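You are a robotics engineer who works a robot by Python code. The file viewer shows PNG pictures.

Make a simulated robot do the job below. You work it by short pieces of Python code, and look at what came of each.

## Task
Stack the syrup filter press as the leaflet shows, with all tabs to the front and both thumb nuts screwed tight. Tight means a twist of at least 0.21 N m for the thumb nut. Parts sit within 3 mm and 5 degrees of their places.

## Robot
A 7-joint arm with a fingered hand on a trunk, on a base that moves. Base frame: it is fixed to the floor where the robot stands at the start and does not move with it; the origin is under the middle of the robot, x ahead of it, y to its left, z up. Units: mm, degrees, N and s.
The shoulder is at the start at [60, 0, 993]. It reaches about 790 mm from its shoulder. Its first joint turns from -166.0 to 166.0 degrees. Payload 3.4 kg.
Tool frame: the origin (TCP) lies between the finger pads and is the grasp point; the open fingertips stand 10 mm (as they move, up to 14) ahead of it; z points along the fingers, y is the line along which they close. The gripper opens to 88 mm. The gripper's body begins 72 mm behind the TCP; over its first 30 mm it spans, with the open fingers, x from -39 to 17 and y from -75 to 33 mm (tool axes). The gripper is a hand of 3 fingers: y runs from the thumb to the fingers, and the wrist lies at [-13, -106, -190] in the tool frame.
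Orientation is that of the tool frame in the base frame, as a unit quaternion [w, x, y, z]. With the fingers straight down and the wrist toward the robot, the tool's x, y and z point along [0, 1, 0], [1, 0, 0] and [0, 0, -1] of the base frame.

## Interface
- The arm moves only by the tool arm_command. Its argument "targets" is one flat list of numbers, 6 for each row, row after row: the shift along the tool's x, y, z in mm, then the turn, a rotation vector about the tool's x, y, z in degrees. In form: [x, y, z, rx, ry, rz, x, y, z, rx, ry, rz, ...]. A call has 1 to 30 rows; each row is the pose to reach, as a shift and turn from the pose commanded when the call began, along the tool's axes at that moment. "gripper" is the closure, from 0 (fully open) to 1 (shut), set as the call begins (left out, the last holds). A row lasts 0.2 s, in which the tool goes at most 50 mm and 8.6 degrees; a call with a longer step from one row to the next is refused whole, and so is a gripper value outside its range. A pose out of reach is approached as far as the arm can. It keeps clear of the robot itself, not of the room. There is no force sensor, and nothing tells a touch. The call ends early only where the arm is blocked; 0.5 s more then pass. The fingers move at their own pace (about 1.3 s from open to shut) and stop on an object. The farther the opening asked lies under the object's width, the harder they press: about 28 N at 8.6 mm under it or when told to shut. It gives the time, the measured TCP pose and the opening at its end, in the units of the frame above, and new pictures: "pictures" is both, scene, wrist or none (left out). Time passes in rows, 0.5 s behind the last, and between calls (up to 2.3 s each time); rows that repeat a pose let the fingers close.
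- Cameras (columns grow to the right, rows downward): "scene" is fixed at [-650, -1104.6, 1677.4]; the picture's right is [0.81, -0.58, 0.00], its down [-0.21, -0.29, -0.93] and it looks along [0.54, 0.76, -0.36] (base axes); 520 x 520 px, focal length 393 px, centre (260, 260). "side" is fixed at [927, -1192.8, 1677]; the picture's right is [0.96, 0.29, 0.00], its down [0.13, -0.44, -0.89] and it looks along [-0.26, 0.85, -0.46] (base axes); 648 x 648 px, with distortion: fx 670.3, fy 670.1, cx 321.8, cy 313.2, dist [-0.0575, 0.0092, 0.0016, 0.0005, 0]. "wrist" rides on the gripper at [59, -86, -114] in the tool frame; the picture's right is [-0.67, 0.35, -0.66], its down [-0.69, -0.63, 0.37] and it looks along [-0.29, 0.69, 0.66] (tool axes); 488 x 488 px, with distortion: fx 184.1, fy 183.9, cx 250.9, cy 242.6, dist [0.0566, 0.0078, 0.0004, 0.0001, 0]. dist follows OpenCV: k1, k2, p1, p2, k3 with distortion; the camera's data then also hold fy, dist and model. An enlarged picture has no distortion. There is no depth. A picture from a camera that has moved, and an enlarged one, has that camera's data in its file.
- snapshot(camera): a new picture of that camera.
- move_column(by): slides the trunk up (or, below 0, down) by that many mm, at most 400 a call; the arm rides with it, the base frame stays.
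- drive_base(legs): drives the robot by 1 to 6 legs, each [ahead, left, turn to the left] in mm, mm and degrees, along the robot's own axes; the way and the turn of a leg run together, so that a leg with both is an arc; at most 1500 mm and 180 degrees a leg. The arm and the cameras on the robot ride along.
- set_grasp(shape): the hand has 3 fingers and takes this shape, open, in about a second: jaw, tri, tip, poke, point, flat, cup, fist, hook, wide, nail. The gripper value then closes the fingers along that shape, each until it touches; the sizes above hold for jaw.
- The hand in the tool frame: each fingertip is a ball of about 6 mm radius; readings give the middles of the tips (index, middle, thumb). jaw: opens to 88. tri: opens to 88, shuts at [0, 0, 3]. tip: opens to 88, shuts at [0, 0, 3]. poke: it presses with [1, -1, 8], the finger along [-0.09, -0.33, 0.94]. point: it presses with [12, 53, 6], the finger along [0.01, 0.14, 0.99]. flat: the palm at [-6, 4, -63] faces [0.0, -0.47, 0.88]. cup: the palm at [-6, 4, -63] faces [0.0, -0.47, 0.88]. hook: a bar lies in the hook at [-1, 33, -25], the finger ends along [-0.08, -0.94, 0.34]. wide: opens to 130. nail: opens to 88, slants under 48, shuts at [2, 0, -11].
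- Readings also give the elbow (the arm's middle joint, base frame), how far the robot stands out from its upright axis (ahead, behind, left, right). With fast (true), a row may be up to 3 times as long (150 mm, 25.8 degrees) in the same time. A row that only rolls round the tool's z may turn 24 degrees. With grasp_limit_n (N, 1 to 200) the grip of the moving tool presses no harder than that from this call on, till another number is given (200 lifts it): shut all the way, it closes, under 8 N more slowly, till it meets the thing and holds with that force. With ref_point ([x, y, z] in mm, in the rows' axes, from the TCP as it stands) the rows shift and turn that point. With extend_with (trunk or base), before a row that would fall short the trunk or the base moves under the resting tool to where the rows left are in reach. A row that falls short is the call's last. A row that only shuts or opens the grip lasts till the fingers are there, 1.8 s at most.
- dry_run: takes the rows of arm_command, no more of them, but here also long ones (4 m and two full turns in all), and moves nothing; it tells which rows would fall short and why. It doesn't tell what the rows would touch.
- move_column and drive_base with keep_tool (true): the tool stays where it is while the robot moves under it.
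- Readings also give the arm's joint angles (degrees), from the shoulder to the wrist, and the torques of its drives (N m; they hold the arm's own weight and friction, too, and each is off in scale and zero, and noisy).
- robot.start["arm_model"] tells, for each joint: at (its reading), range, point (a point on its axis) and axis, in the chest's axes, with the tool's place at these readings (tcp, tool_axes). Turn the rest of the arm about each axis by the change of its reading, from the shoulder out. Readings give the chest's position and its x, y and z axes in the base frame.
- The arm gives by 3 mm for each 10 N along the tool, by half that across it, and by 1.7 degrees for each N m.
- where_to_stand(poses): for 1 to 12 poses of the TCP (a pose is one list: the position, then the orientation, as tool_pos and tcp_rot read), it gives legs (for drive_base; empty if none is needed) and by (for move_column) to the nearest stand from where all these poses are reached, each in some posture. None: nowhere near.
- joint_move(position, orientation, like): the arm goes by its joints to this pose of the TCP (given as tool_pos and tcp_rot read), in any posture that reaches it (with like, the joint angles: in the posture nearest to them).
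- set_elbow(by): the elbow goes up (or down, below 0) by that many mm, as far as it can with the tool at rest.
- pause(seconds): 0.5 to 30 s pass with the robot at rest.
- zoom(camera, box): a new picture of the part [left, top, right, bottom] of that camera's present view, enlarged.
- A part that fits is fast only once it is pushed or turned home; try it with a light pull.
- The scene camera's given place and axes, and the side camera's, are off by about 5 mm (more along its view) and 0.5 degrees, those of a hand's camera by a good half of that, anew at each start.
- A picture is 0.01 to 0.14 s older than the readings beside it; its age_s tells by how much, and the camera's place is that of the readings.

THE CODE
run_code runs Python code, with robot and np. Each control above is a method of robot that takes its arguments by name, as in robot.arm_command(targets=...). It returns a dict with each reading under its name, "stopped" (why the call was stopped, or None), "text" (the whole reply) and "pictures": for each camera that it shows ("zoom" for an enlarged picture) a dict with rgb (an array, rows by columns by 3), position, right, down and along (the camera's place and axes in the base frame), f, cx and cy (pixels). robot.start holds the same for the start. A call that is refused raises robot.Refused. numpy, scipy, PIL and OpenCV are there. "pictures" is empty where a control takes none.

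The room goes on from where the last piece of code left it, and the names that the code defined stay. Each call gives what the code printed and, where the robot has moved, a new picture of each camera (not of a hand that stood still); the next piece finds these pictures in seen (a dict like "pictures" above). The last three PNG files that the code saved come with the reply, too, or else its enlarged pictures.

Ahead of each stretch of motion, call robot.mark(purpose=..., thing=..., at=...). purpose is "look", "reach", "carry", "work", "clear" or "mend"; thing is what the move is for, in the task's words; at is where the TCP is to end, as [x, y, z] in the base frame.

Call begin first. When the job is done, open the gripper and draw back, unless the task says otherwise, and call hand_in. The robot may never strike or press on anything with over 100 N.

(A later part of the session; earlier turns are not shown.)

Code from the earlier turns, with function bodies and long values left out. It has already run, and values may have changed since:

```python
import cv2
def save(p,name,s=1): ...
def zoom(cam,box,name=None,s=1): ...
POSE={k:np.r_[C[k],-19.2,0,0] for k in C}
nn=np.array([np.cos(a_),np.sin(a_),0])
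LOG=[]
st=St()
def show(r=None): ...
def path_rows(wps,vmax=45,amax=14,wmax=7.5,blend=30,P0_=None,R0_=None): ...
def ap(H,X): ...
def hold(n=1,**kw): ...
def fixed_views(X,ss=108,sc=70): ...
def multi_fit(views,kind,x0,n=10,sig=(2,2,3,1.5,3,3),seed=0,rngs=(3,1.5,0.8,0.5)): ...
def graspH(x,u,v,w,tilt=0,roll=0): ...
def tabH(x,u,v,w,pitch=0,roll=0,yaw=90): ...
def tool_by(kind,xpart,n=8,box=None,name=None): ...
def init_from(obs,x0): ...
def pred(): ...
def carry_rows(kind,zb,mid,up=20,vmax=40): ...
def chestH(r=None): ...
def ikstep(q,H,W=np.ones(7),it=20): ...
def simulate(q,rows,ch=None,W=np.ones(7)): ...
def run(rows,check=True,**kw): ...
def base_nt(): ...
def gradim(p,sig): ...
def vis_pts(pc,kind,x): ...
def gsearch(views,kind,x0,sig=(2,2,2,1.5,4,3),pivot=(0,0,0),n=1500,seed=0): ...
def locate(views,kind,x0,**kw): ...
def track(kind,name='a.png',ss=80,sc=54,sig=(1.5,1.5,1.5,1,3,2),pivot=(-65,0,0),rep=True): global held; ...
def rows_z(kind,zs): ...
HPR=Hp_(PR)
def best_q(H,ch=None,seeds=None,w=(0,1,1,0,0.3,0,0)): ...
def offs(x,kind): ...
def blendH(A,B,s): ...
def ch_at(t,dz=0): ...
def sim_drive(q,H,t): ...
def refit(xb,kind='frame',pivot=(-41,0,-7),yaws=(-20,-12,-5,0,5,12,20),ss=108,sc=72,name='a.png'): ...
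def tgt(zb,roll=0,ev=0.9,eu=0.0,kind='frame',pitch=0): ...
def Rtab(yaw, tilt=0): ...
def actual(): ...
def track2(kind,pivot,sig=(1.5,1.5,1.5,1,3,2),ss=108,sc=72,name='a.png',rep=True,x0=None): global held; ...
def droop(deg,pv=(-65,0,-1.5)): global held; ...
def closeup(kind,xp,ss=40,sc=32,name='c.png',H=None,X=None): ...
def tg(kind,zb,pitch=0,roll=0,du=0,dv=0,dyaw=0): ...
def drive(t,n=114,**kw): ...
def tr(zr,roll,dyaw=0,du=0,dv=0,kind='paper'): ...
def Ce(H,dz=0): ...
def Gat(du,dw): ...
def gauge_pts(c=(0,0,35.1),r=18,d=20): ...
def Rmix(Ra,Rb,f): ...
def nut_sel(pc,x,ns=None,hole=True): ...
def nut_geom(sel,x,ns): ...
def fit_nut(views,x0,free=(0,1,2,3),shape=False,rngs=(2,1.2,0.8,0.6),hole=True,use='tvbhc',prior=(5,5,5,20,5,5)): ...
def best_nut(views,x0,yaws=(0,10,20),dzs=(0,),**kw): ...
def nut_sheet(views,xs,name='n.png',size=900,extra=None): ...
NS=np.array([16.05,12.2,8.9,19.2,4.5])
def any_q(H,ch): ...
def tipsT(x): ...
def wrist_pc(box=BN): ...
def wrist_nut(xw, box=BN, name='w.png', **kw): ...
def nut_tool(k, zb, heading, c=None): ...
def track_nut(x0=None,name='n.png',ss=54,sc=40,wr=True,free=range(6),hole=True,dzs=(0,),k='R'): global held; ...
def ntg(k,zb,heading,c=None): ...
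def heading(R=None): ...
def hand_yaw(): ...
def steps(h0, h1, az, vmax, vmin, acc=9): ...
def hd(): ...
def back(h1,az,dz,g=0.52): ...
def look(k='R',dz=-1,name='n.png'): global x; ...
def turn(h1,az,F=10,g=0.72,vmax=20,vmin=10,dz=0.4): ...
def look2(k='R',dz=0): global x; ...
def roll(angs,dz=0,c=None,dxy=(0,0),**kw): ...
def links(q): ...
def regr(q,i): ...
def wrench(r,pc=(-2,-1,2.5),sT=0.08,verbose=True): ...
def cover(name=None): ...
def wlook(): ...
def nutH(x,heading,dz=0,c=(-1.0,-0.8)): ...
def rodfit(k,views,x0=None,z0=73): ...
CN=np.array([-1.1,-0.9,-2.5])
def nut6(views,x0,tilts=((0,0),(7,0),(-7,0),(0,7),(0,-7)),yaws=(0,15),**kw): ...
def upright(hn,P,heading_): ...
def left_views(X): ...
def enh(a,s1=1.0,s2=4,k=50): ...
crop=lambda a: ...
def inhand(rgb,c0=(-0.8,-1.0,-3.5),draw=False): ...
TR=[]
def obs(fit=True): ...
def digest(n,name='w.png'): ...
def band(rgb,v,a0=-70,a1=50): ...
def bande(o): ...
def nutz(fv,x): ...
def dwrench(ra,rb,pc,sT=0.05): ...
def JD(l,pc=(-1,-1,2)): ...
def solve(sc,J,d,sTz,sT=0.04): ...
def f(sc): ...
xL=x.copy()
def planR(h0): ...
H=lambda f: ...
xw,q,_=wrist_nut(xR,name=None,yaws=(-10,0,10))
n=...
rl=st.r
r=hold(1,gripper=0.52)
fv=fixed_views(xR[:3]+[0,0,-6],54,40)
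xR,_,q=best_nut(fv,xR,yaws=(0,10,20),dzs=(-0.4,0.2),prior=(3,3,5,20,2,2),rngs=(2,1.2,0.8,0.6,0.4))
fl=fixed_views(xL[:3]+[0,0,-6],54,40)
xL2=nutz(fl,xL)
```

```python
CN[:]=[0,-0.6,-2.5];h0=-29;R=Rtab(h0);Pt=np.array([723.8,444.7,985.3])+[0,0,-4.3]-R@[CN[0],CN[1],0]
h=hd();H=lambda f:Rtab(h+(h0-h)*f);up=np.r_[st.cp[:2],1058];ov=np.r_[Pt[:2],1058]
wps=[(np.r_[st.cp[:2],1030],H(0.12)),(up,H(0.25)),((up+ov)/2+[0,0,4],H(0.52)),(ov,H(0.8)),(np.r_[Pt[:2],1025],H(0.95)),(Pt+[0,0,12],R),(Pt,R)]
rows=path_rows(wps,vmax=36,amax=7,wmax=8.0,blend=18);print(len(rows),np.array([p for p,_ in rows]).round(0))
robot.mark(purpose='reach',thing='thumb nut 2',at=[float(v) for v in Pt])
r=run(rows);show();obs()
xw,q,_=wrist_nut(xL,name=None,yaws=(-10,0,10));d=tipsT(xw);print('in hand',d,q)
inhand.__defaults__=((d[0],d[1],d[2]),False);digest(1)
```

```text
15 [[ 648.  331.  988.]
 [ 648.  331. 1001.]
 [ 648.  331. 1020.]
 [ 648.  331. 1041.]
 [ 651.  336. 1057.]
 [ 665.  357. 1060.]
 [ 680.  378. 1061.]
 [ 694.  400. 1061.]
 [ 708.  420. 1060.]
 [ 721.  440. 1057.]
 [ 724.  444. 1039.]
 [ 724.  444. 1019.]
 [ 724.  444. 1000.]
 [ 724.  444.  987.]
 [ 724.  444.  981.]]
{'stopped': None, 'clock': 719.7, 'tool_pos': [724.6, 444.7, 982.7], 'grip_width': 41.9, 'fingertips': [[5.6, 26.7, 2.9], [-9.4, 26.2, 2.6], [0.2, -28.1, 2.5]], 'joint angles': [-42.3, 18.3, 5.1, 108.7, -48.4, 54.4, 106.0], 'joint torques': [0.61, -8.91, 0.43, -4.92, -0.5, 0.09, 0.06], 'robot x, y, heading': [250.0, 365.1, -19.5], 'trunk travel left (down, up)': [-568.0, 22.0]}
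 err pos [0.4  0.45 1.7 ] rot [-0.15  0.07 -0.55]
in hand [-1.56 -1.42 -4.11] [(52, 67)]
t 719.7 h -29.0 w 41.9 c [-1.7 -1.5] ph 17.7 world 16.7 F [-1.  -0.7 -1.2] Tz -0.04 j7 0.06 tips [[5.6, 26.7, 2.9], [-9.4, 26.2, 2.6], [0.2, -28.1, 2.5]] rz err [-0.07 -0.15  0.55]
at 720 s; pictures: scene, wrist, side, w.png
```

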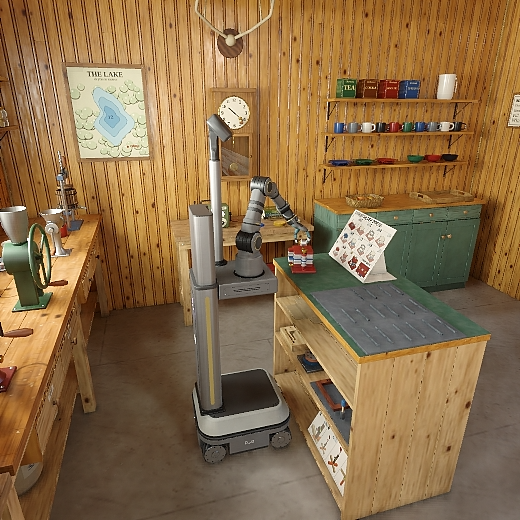

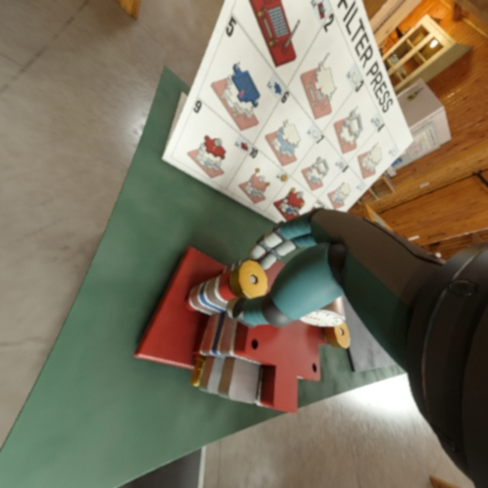

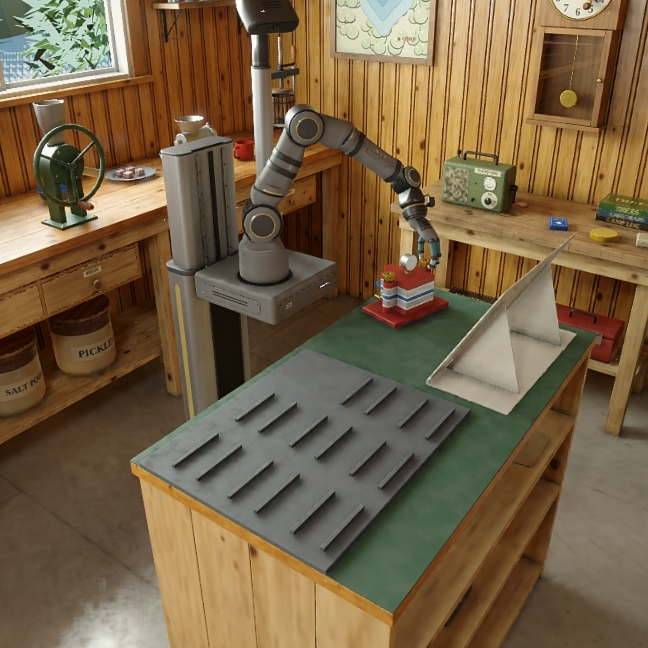

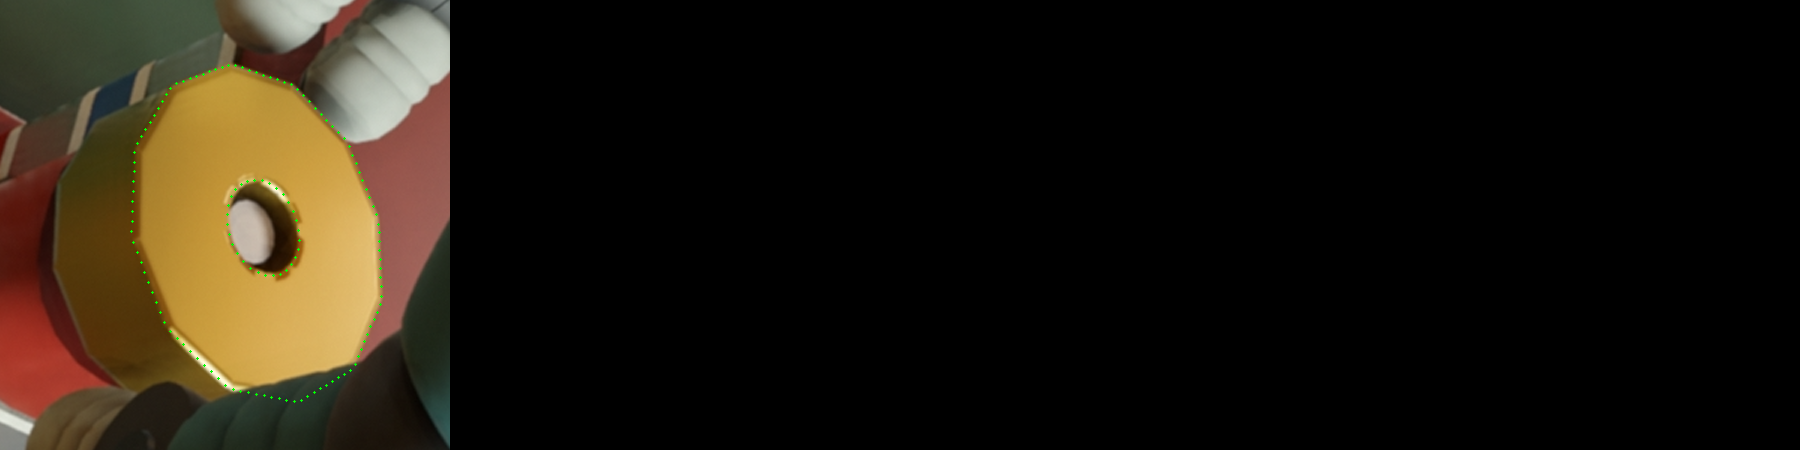

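```python
robot.mark(purpose='work',thing='thumb nut 2',at=[724,443,981])
inhand.__defaults__=((-0.3,-0.6,-4.2),False)
r=roll([0,0,8,18,26],dz=0.3,dxy=(-1.3,-0.7),gripper=0.80,grasp_limit_n=200);obs();n=1
W=wrench(r,verbose=False)
if abs(r['fingertips'][2][0])<7 and np.hypot(W[0],W[1])<8:
    r=roll([14],dxy=(1.4,0));CN[0]-=1.4;obs();n+=1
digest(n)
```

```text
t 721.3 h -55.0 w 21.3 c [-0.4 -0.1] ph 21.3 world 16.3 F [3.8 0.6 1.4] Tz -0.21 j7 0.05 tips [[6.0, 16.9, 2.8], [-9.4, 17.1, 2.6], [-5.1, -17.9, 1.7]] rz err [-0.1  -0.13  0.03]
t 722.1 h -69.0 w 21.4 c [-0.1 -0. ] ph 6.9 world 15.9 F [-1.8  2.  -1.6] Tz -0.4 j7 0.34 tips [[6.0, 16.9, 2.8], [-9.4, 17.1, 2.6], [-6.1, -18.0, 1.8]] rz err [-0.23 -0.12 -0.29]
at 722 s; pictures: scene, wrist, side, w.png
```

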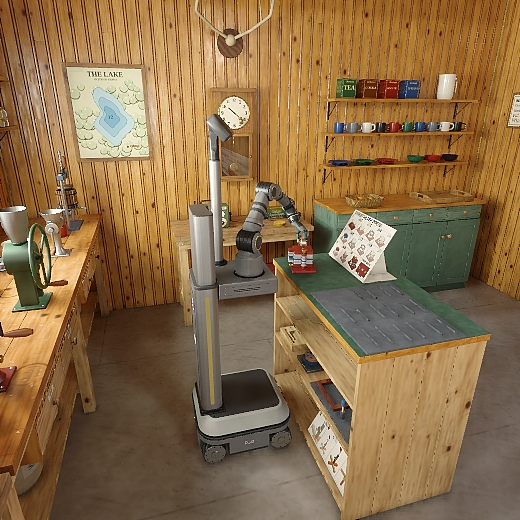

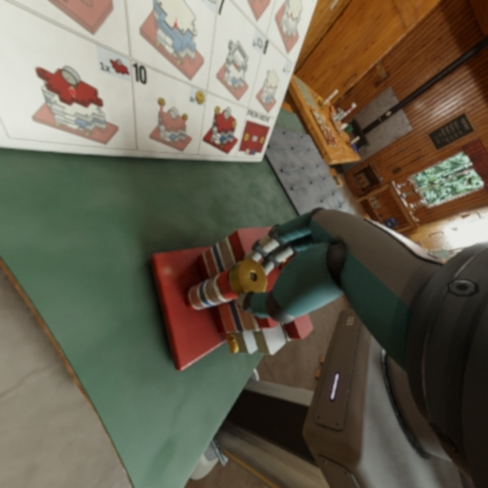

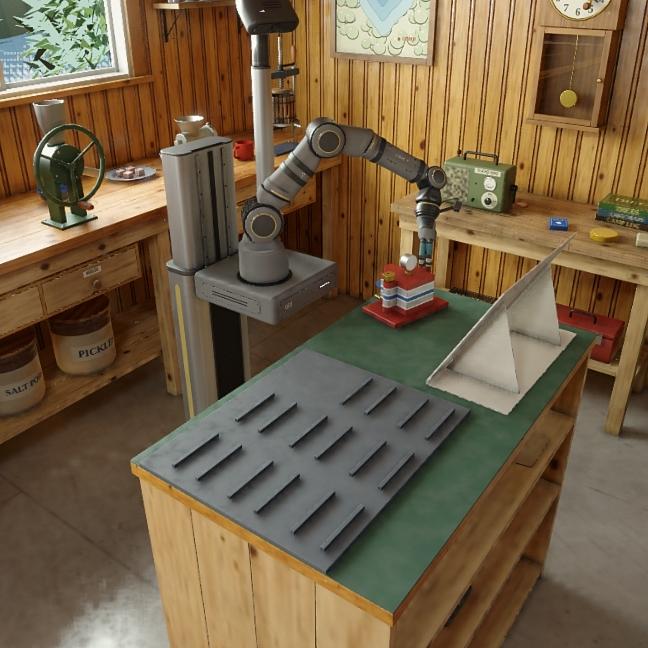

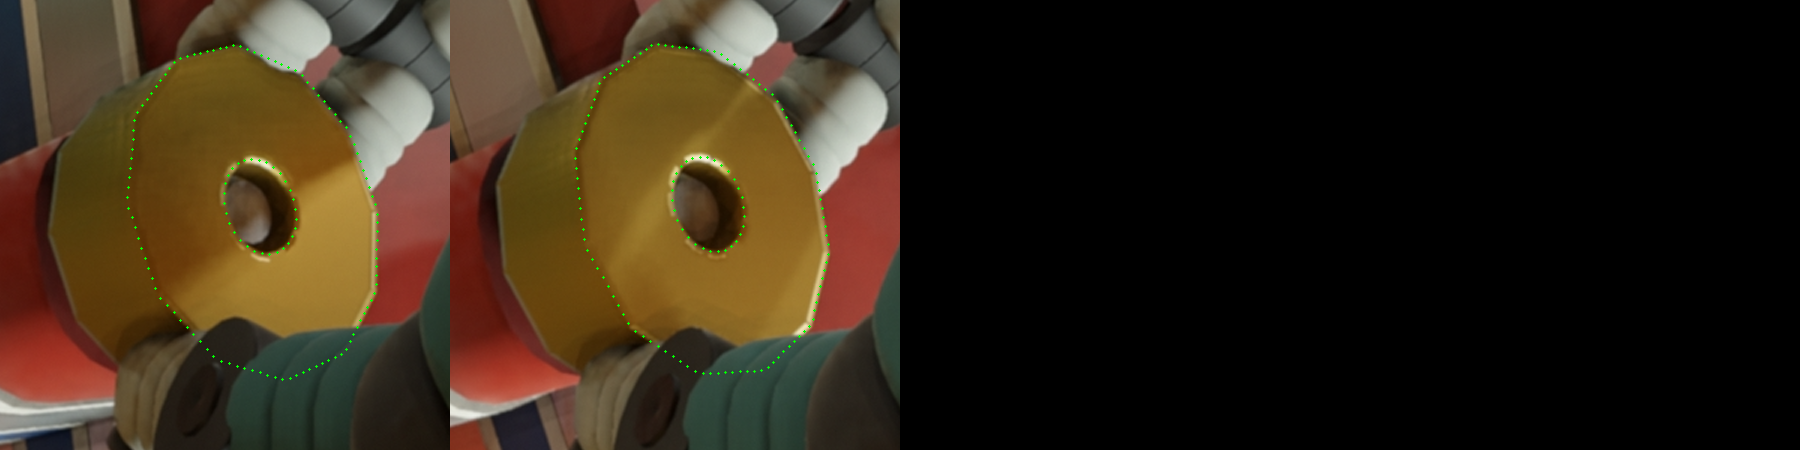

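```python
r=roll([14],dxy=(1.0,0));CN[0]-=1.0;obs();digest(2)
```

```text
t 722.1 h -69.0 w 21.4 c [-0.1 -0. ] ph 6.9 world 15.9 F [-1.8  2.  -1.6] Tz -0.4 j7 0.34 tips [[6.0, 16.9, 2.8], [-9.4, 17.1, 2.6], [-6.1, -18.0, 1.8]] rz err [-0.23 -0.12 -0.29]
t 722.9 h -83.0 w 22.5 c [-2.8  0. ] ph 21.6 world 14.6 F [3.7 0.1 0.3] Tz -0.54 j7 0.2 tips [[6.1, 16.4, 2.9], [-9.0, 19.4, 3.1], [2.0, -18.4, 2.2]] rz err [-0.35 -0.08 -0.52]
at 723 s; pictures: scene, wrist, side, w.png
```

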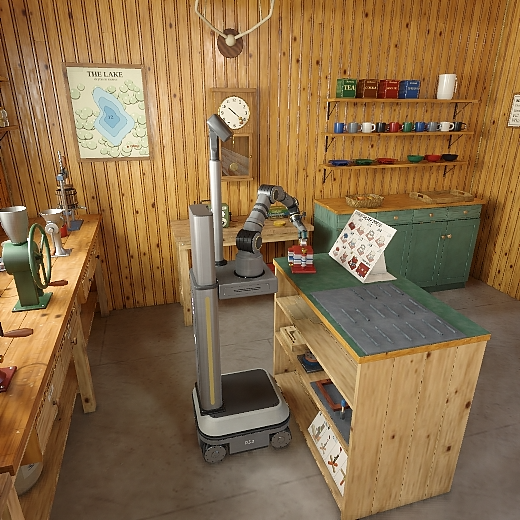

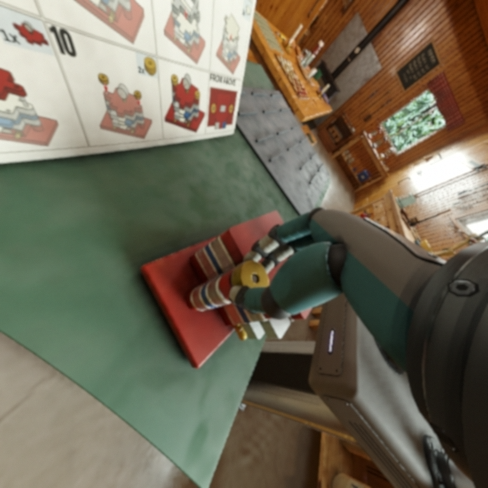

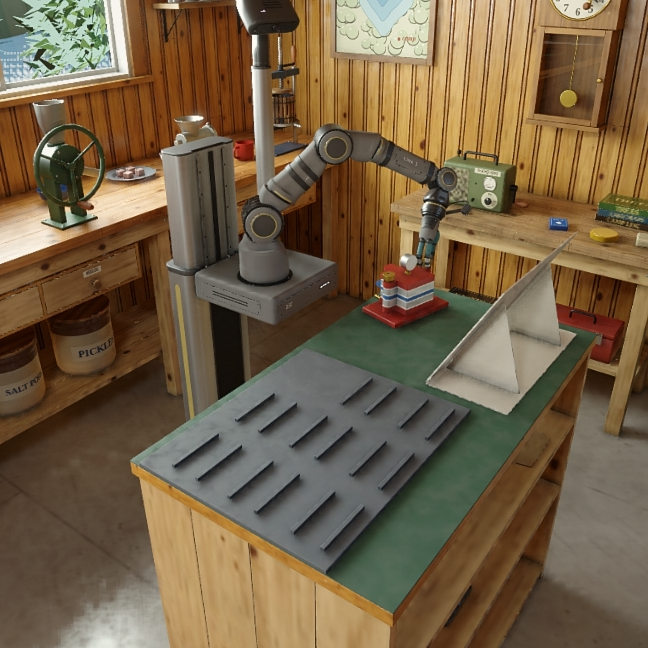

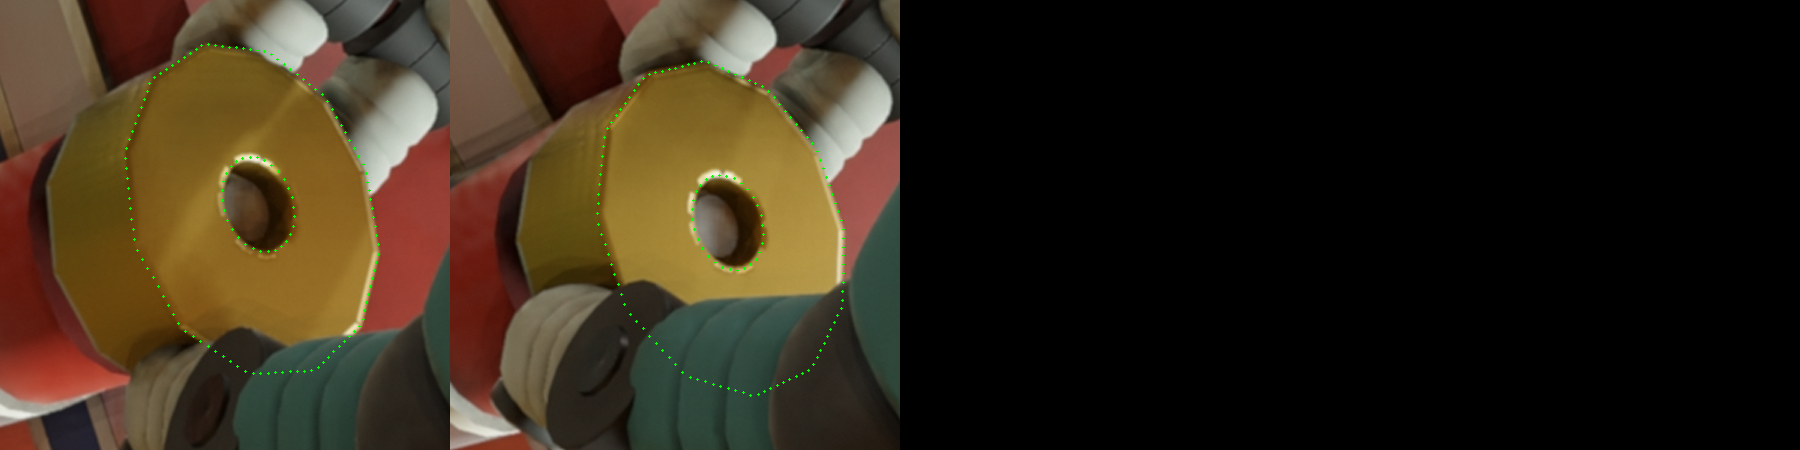

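```python
P=st.cp.copy();R=st.cR.copy();Pe=np.r_[P[:2]-70*nn[:2],1150]
robot.mark(purpose='clear',thing='thumb nut 2',at=[float(v) for v in Pe])
r=run([(P,R)]+path_rows([(P+[0,0,75],R)],vmax=35,amax=10),gripper=0.52)
r=run(path_rows([(Pe,Rtab(-65))],vmax=40,amax=14),gripper=0.0);show()
xc=cover('c.png')
fv=fixed_views(xc[:3]+[0,0,-20],108,72)
save(np.hstack([cv2.resize(a['rgb'],(900,900),interpolation=cv2.INTER_CUBIC) for a in fv]),'a.png')
print(POSE.keys())
```

```text
{'stopped': None, 'clock': 727.7, 'tool_pos': [658.6, 467.8, 1151.8], 'grip_width': 82.8, 'fingertips': [[4.9, 48.9, 2.0], [-10.6, 49.1, 3.2], [0.1, -50.0, 1.2]], 'joint angles': [-50.8, 13.1, 4.4, 83.2, -33.3, 102.5, 118.2], 'joint torques': [0.37, -9.22, 0.66, -5.54, -0.41, 0.39, 0.04], 'robot x, y, heading': [250.0, 365.1, -19.5], 'trunk travel left (down, up)': [-568.0, 22.0]}
 err pos [0.1  0.78 1.8 ] rot [-0.35  0.21 -0.04]
cover [685.47 382.74 968.14 -34.66  -0.01   0.09] [(122, 142), (151, 183)]
underside holes off the rods: L [-0.37 -2.86 53.91] R [-6.13 -2.74 53.7 ] ypr [-2.43 -0.01  0.09]
dict_keys(['blue', 'p1', 'p2', 'p3', 'p4', 'f1', 'f2', 'red', 'red_final', 'n1', 'n2'])
at 728 s; pictures: scene, wrist, side, c.png, a.png
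```

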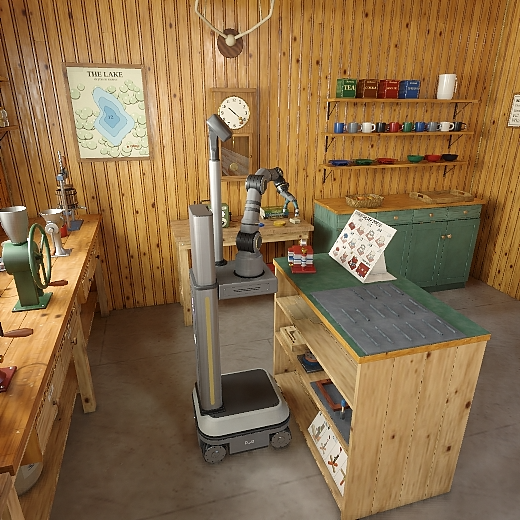

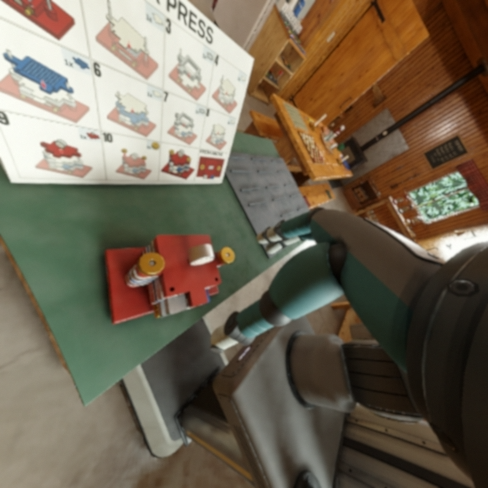

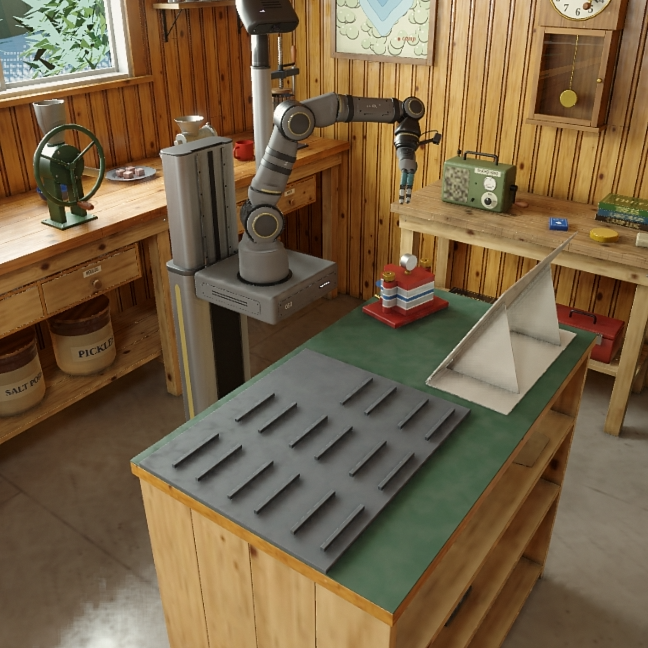

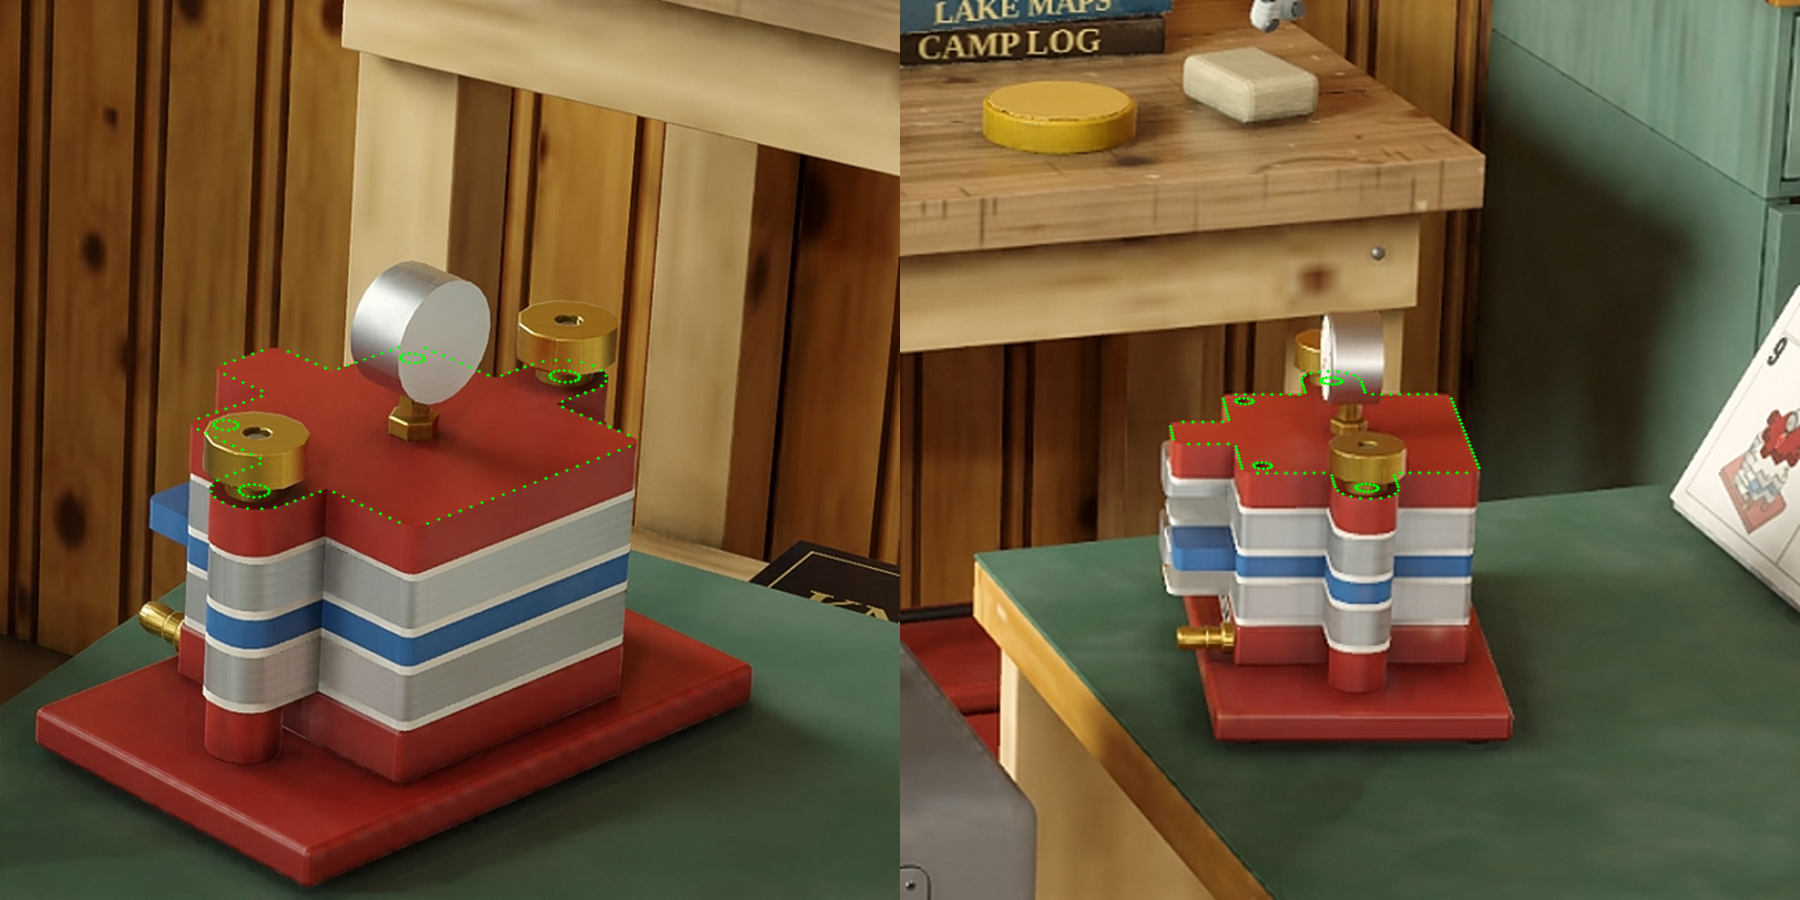

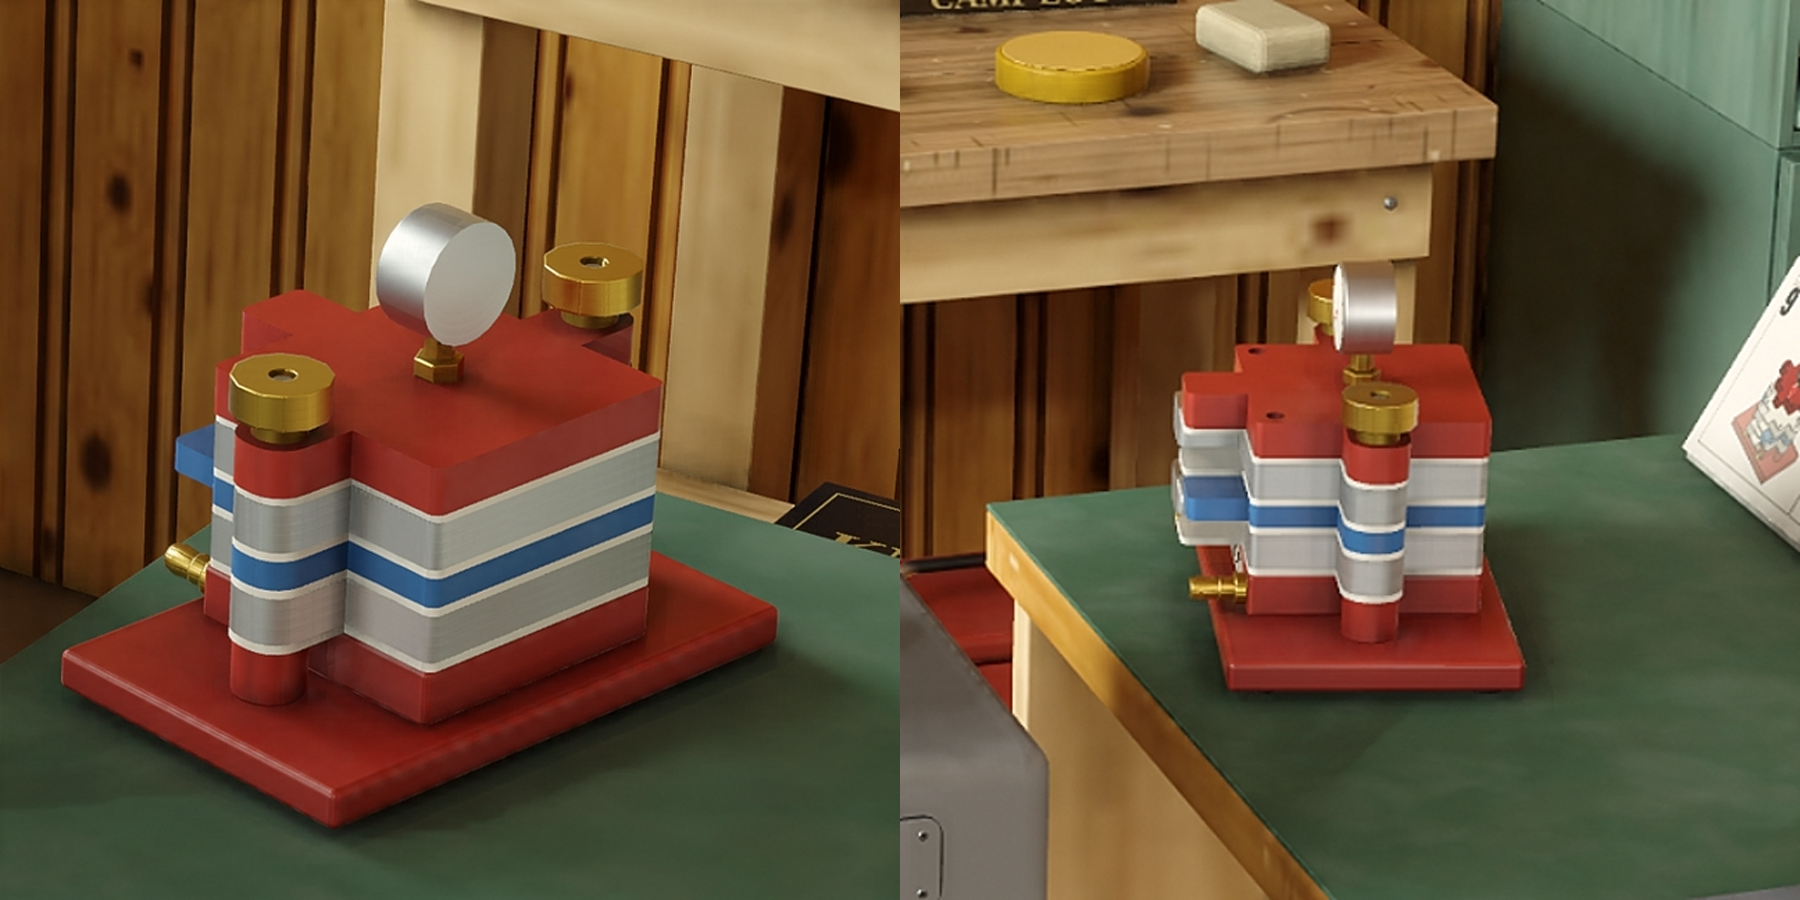

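```python
a=zoom('wrist',[150,125,240,215]);b=zoom('wrist',[100,205,245,350])
save(np.hstack([cv2.resize(p['rgb'],(800,800),interpolation=cv2.INTER_CUBIC) for p in(a,b)]),'a.png')
fv=fixed_views(xR[:3]+[0,0,-6],54,40)
x1,_,q=best_nut(fv,xR,yaws=(0,10,20),dzs=(-0.3,0.3),prior=(3,3,5,20,2,2),rngs=(2,1.2,0.8,0.6,0.4));print('right',x1,q,x1[2]-NS[3]-HPR[2,3])
x2=nutz(fixed_views(xL[:3]+[0,0,-6],54,40),xL)
m=(x1[:2]+x2[:2])/2;d=x2[:2]-x1[:2];print('cover off the rods',xc[:2]-m,'deg',xc[3]-(np.degrees(np.arctan2(d[1],d[0]))-90),'press moved',m-HPR[:2,3])
```

```text
right [646.73 327.42 987.3   54.3    0.     0.  ] [(62, 86), (48, 82)] 69.7036951132236
side fit [723.98 440.7  986.7   14.31   0.     0.  ] [(70, 82)] underside 69.1
cover off the rods [ 0.11 -1.32] deg -0.3651284483320225 press moved [-4.37  0.66]
at 728 s; pictures: a.png, n.png
```

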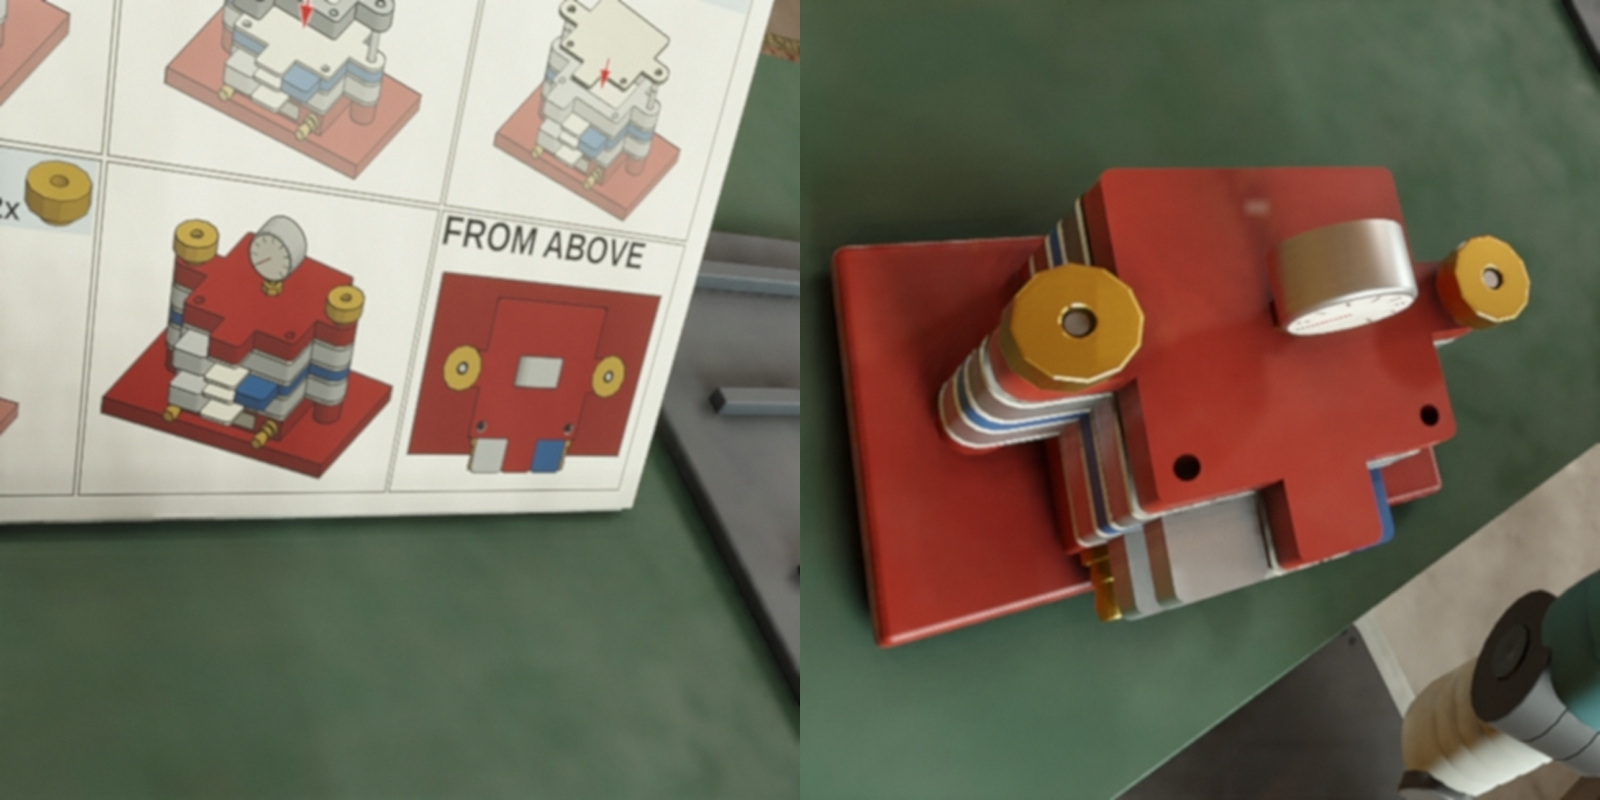

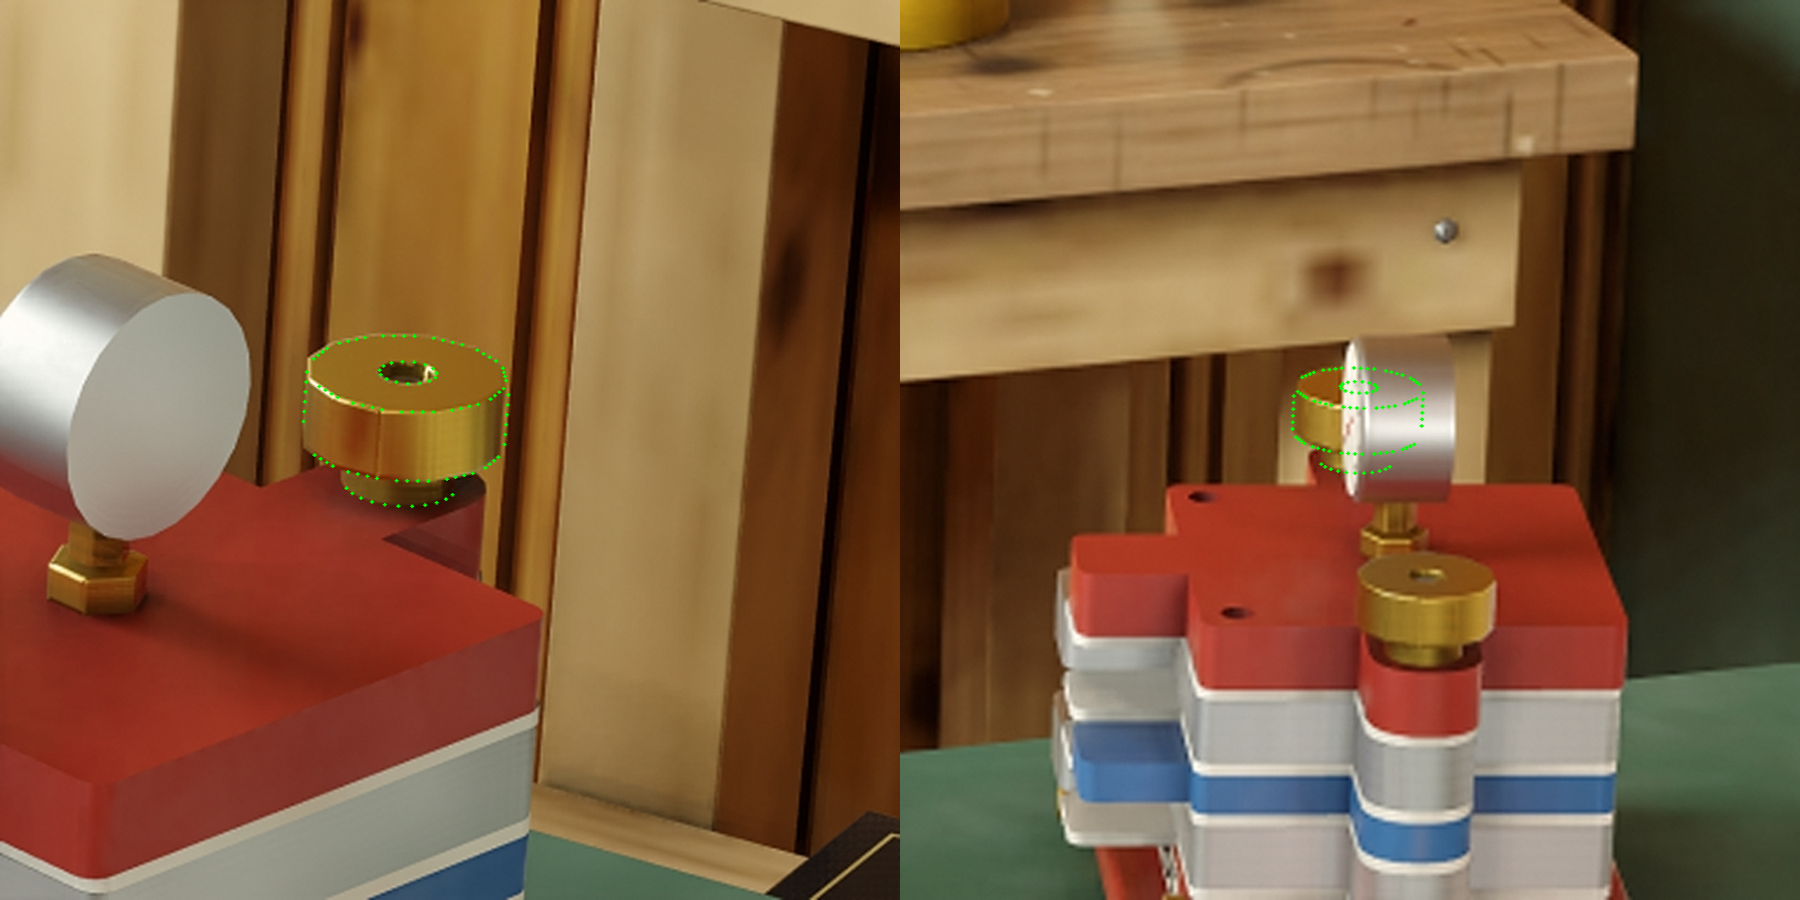

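Request:
hand_in()

```text
Handed in.
```

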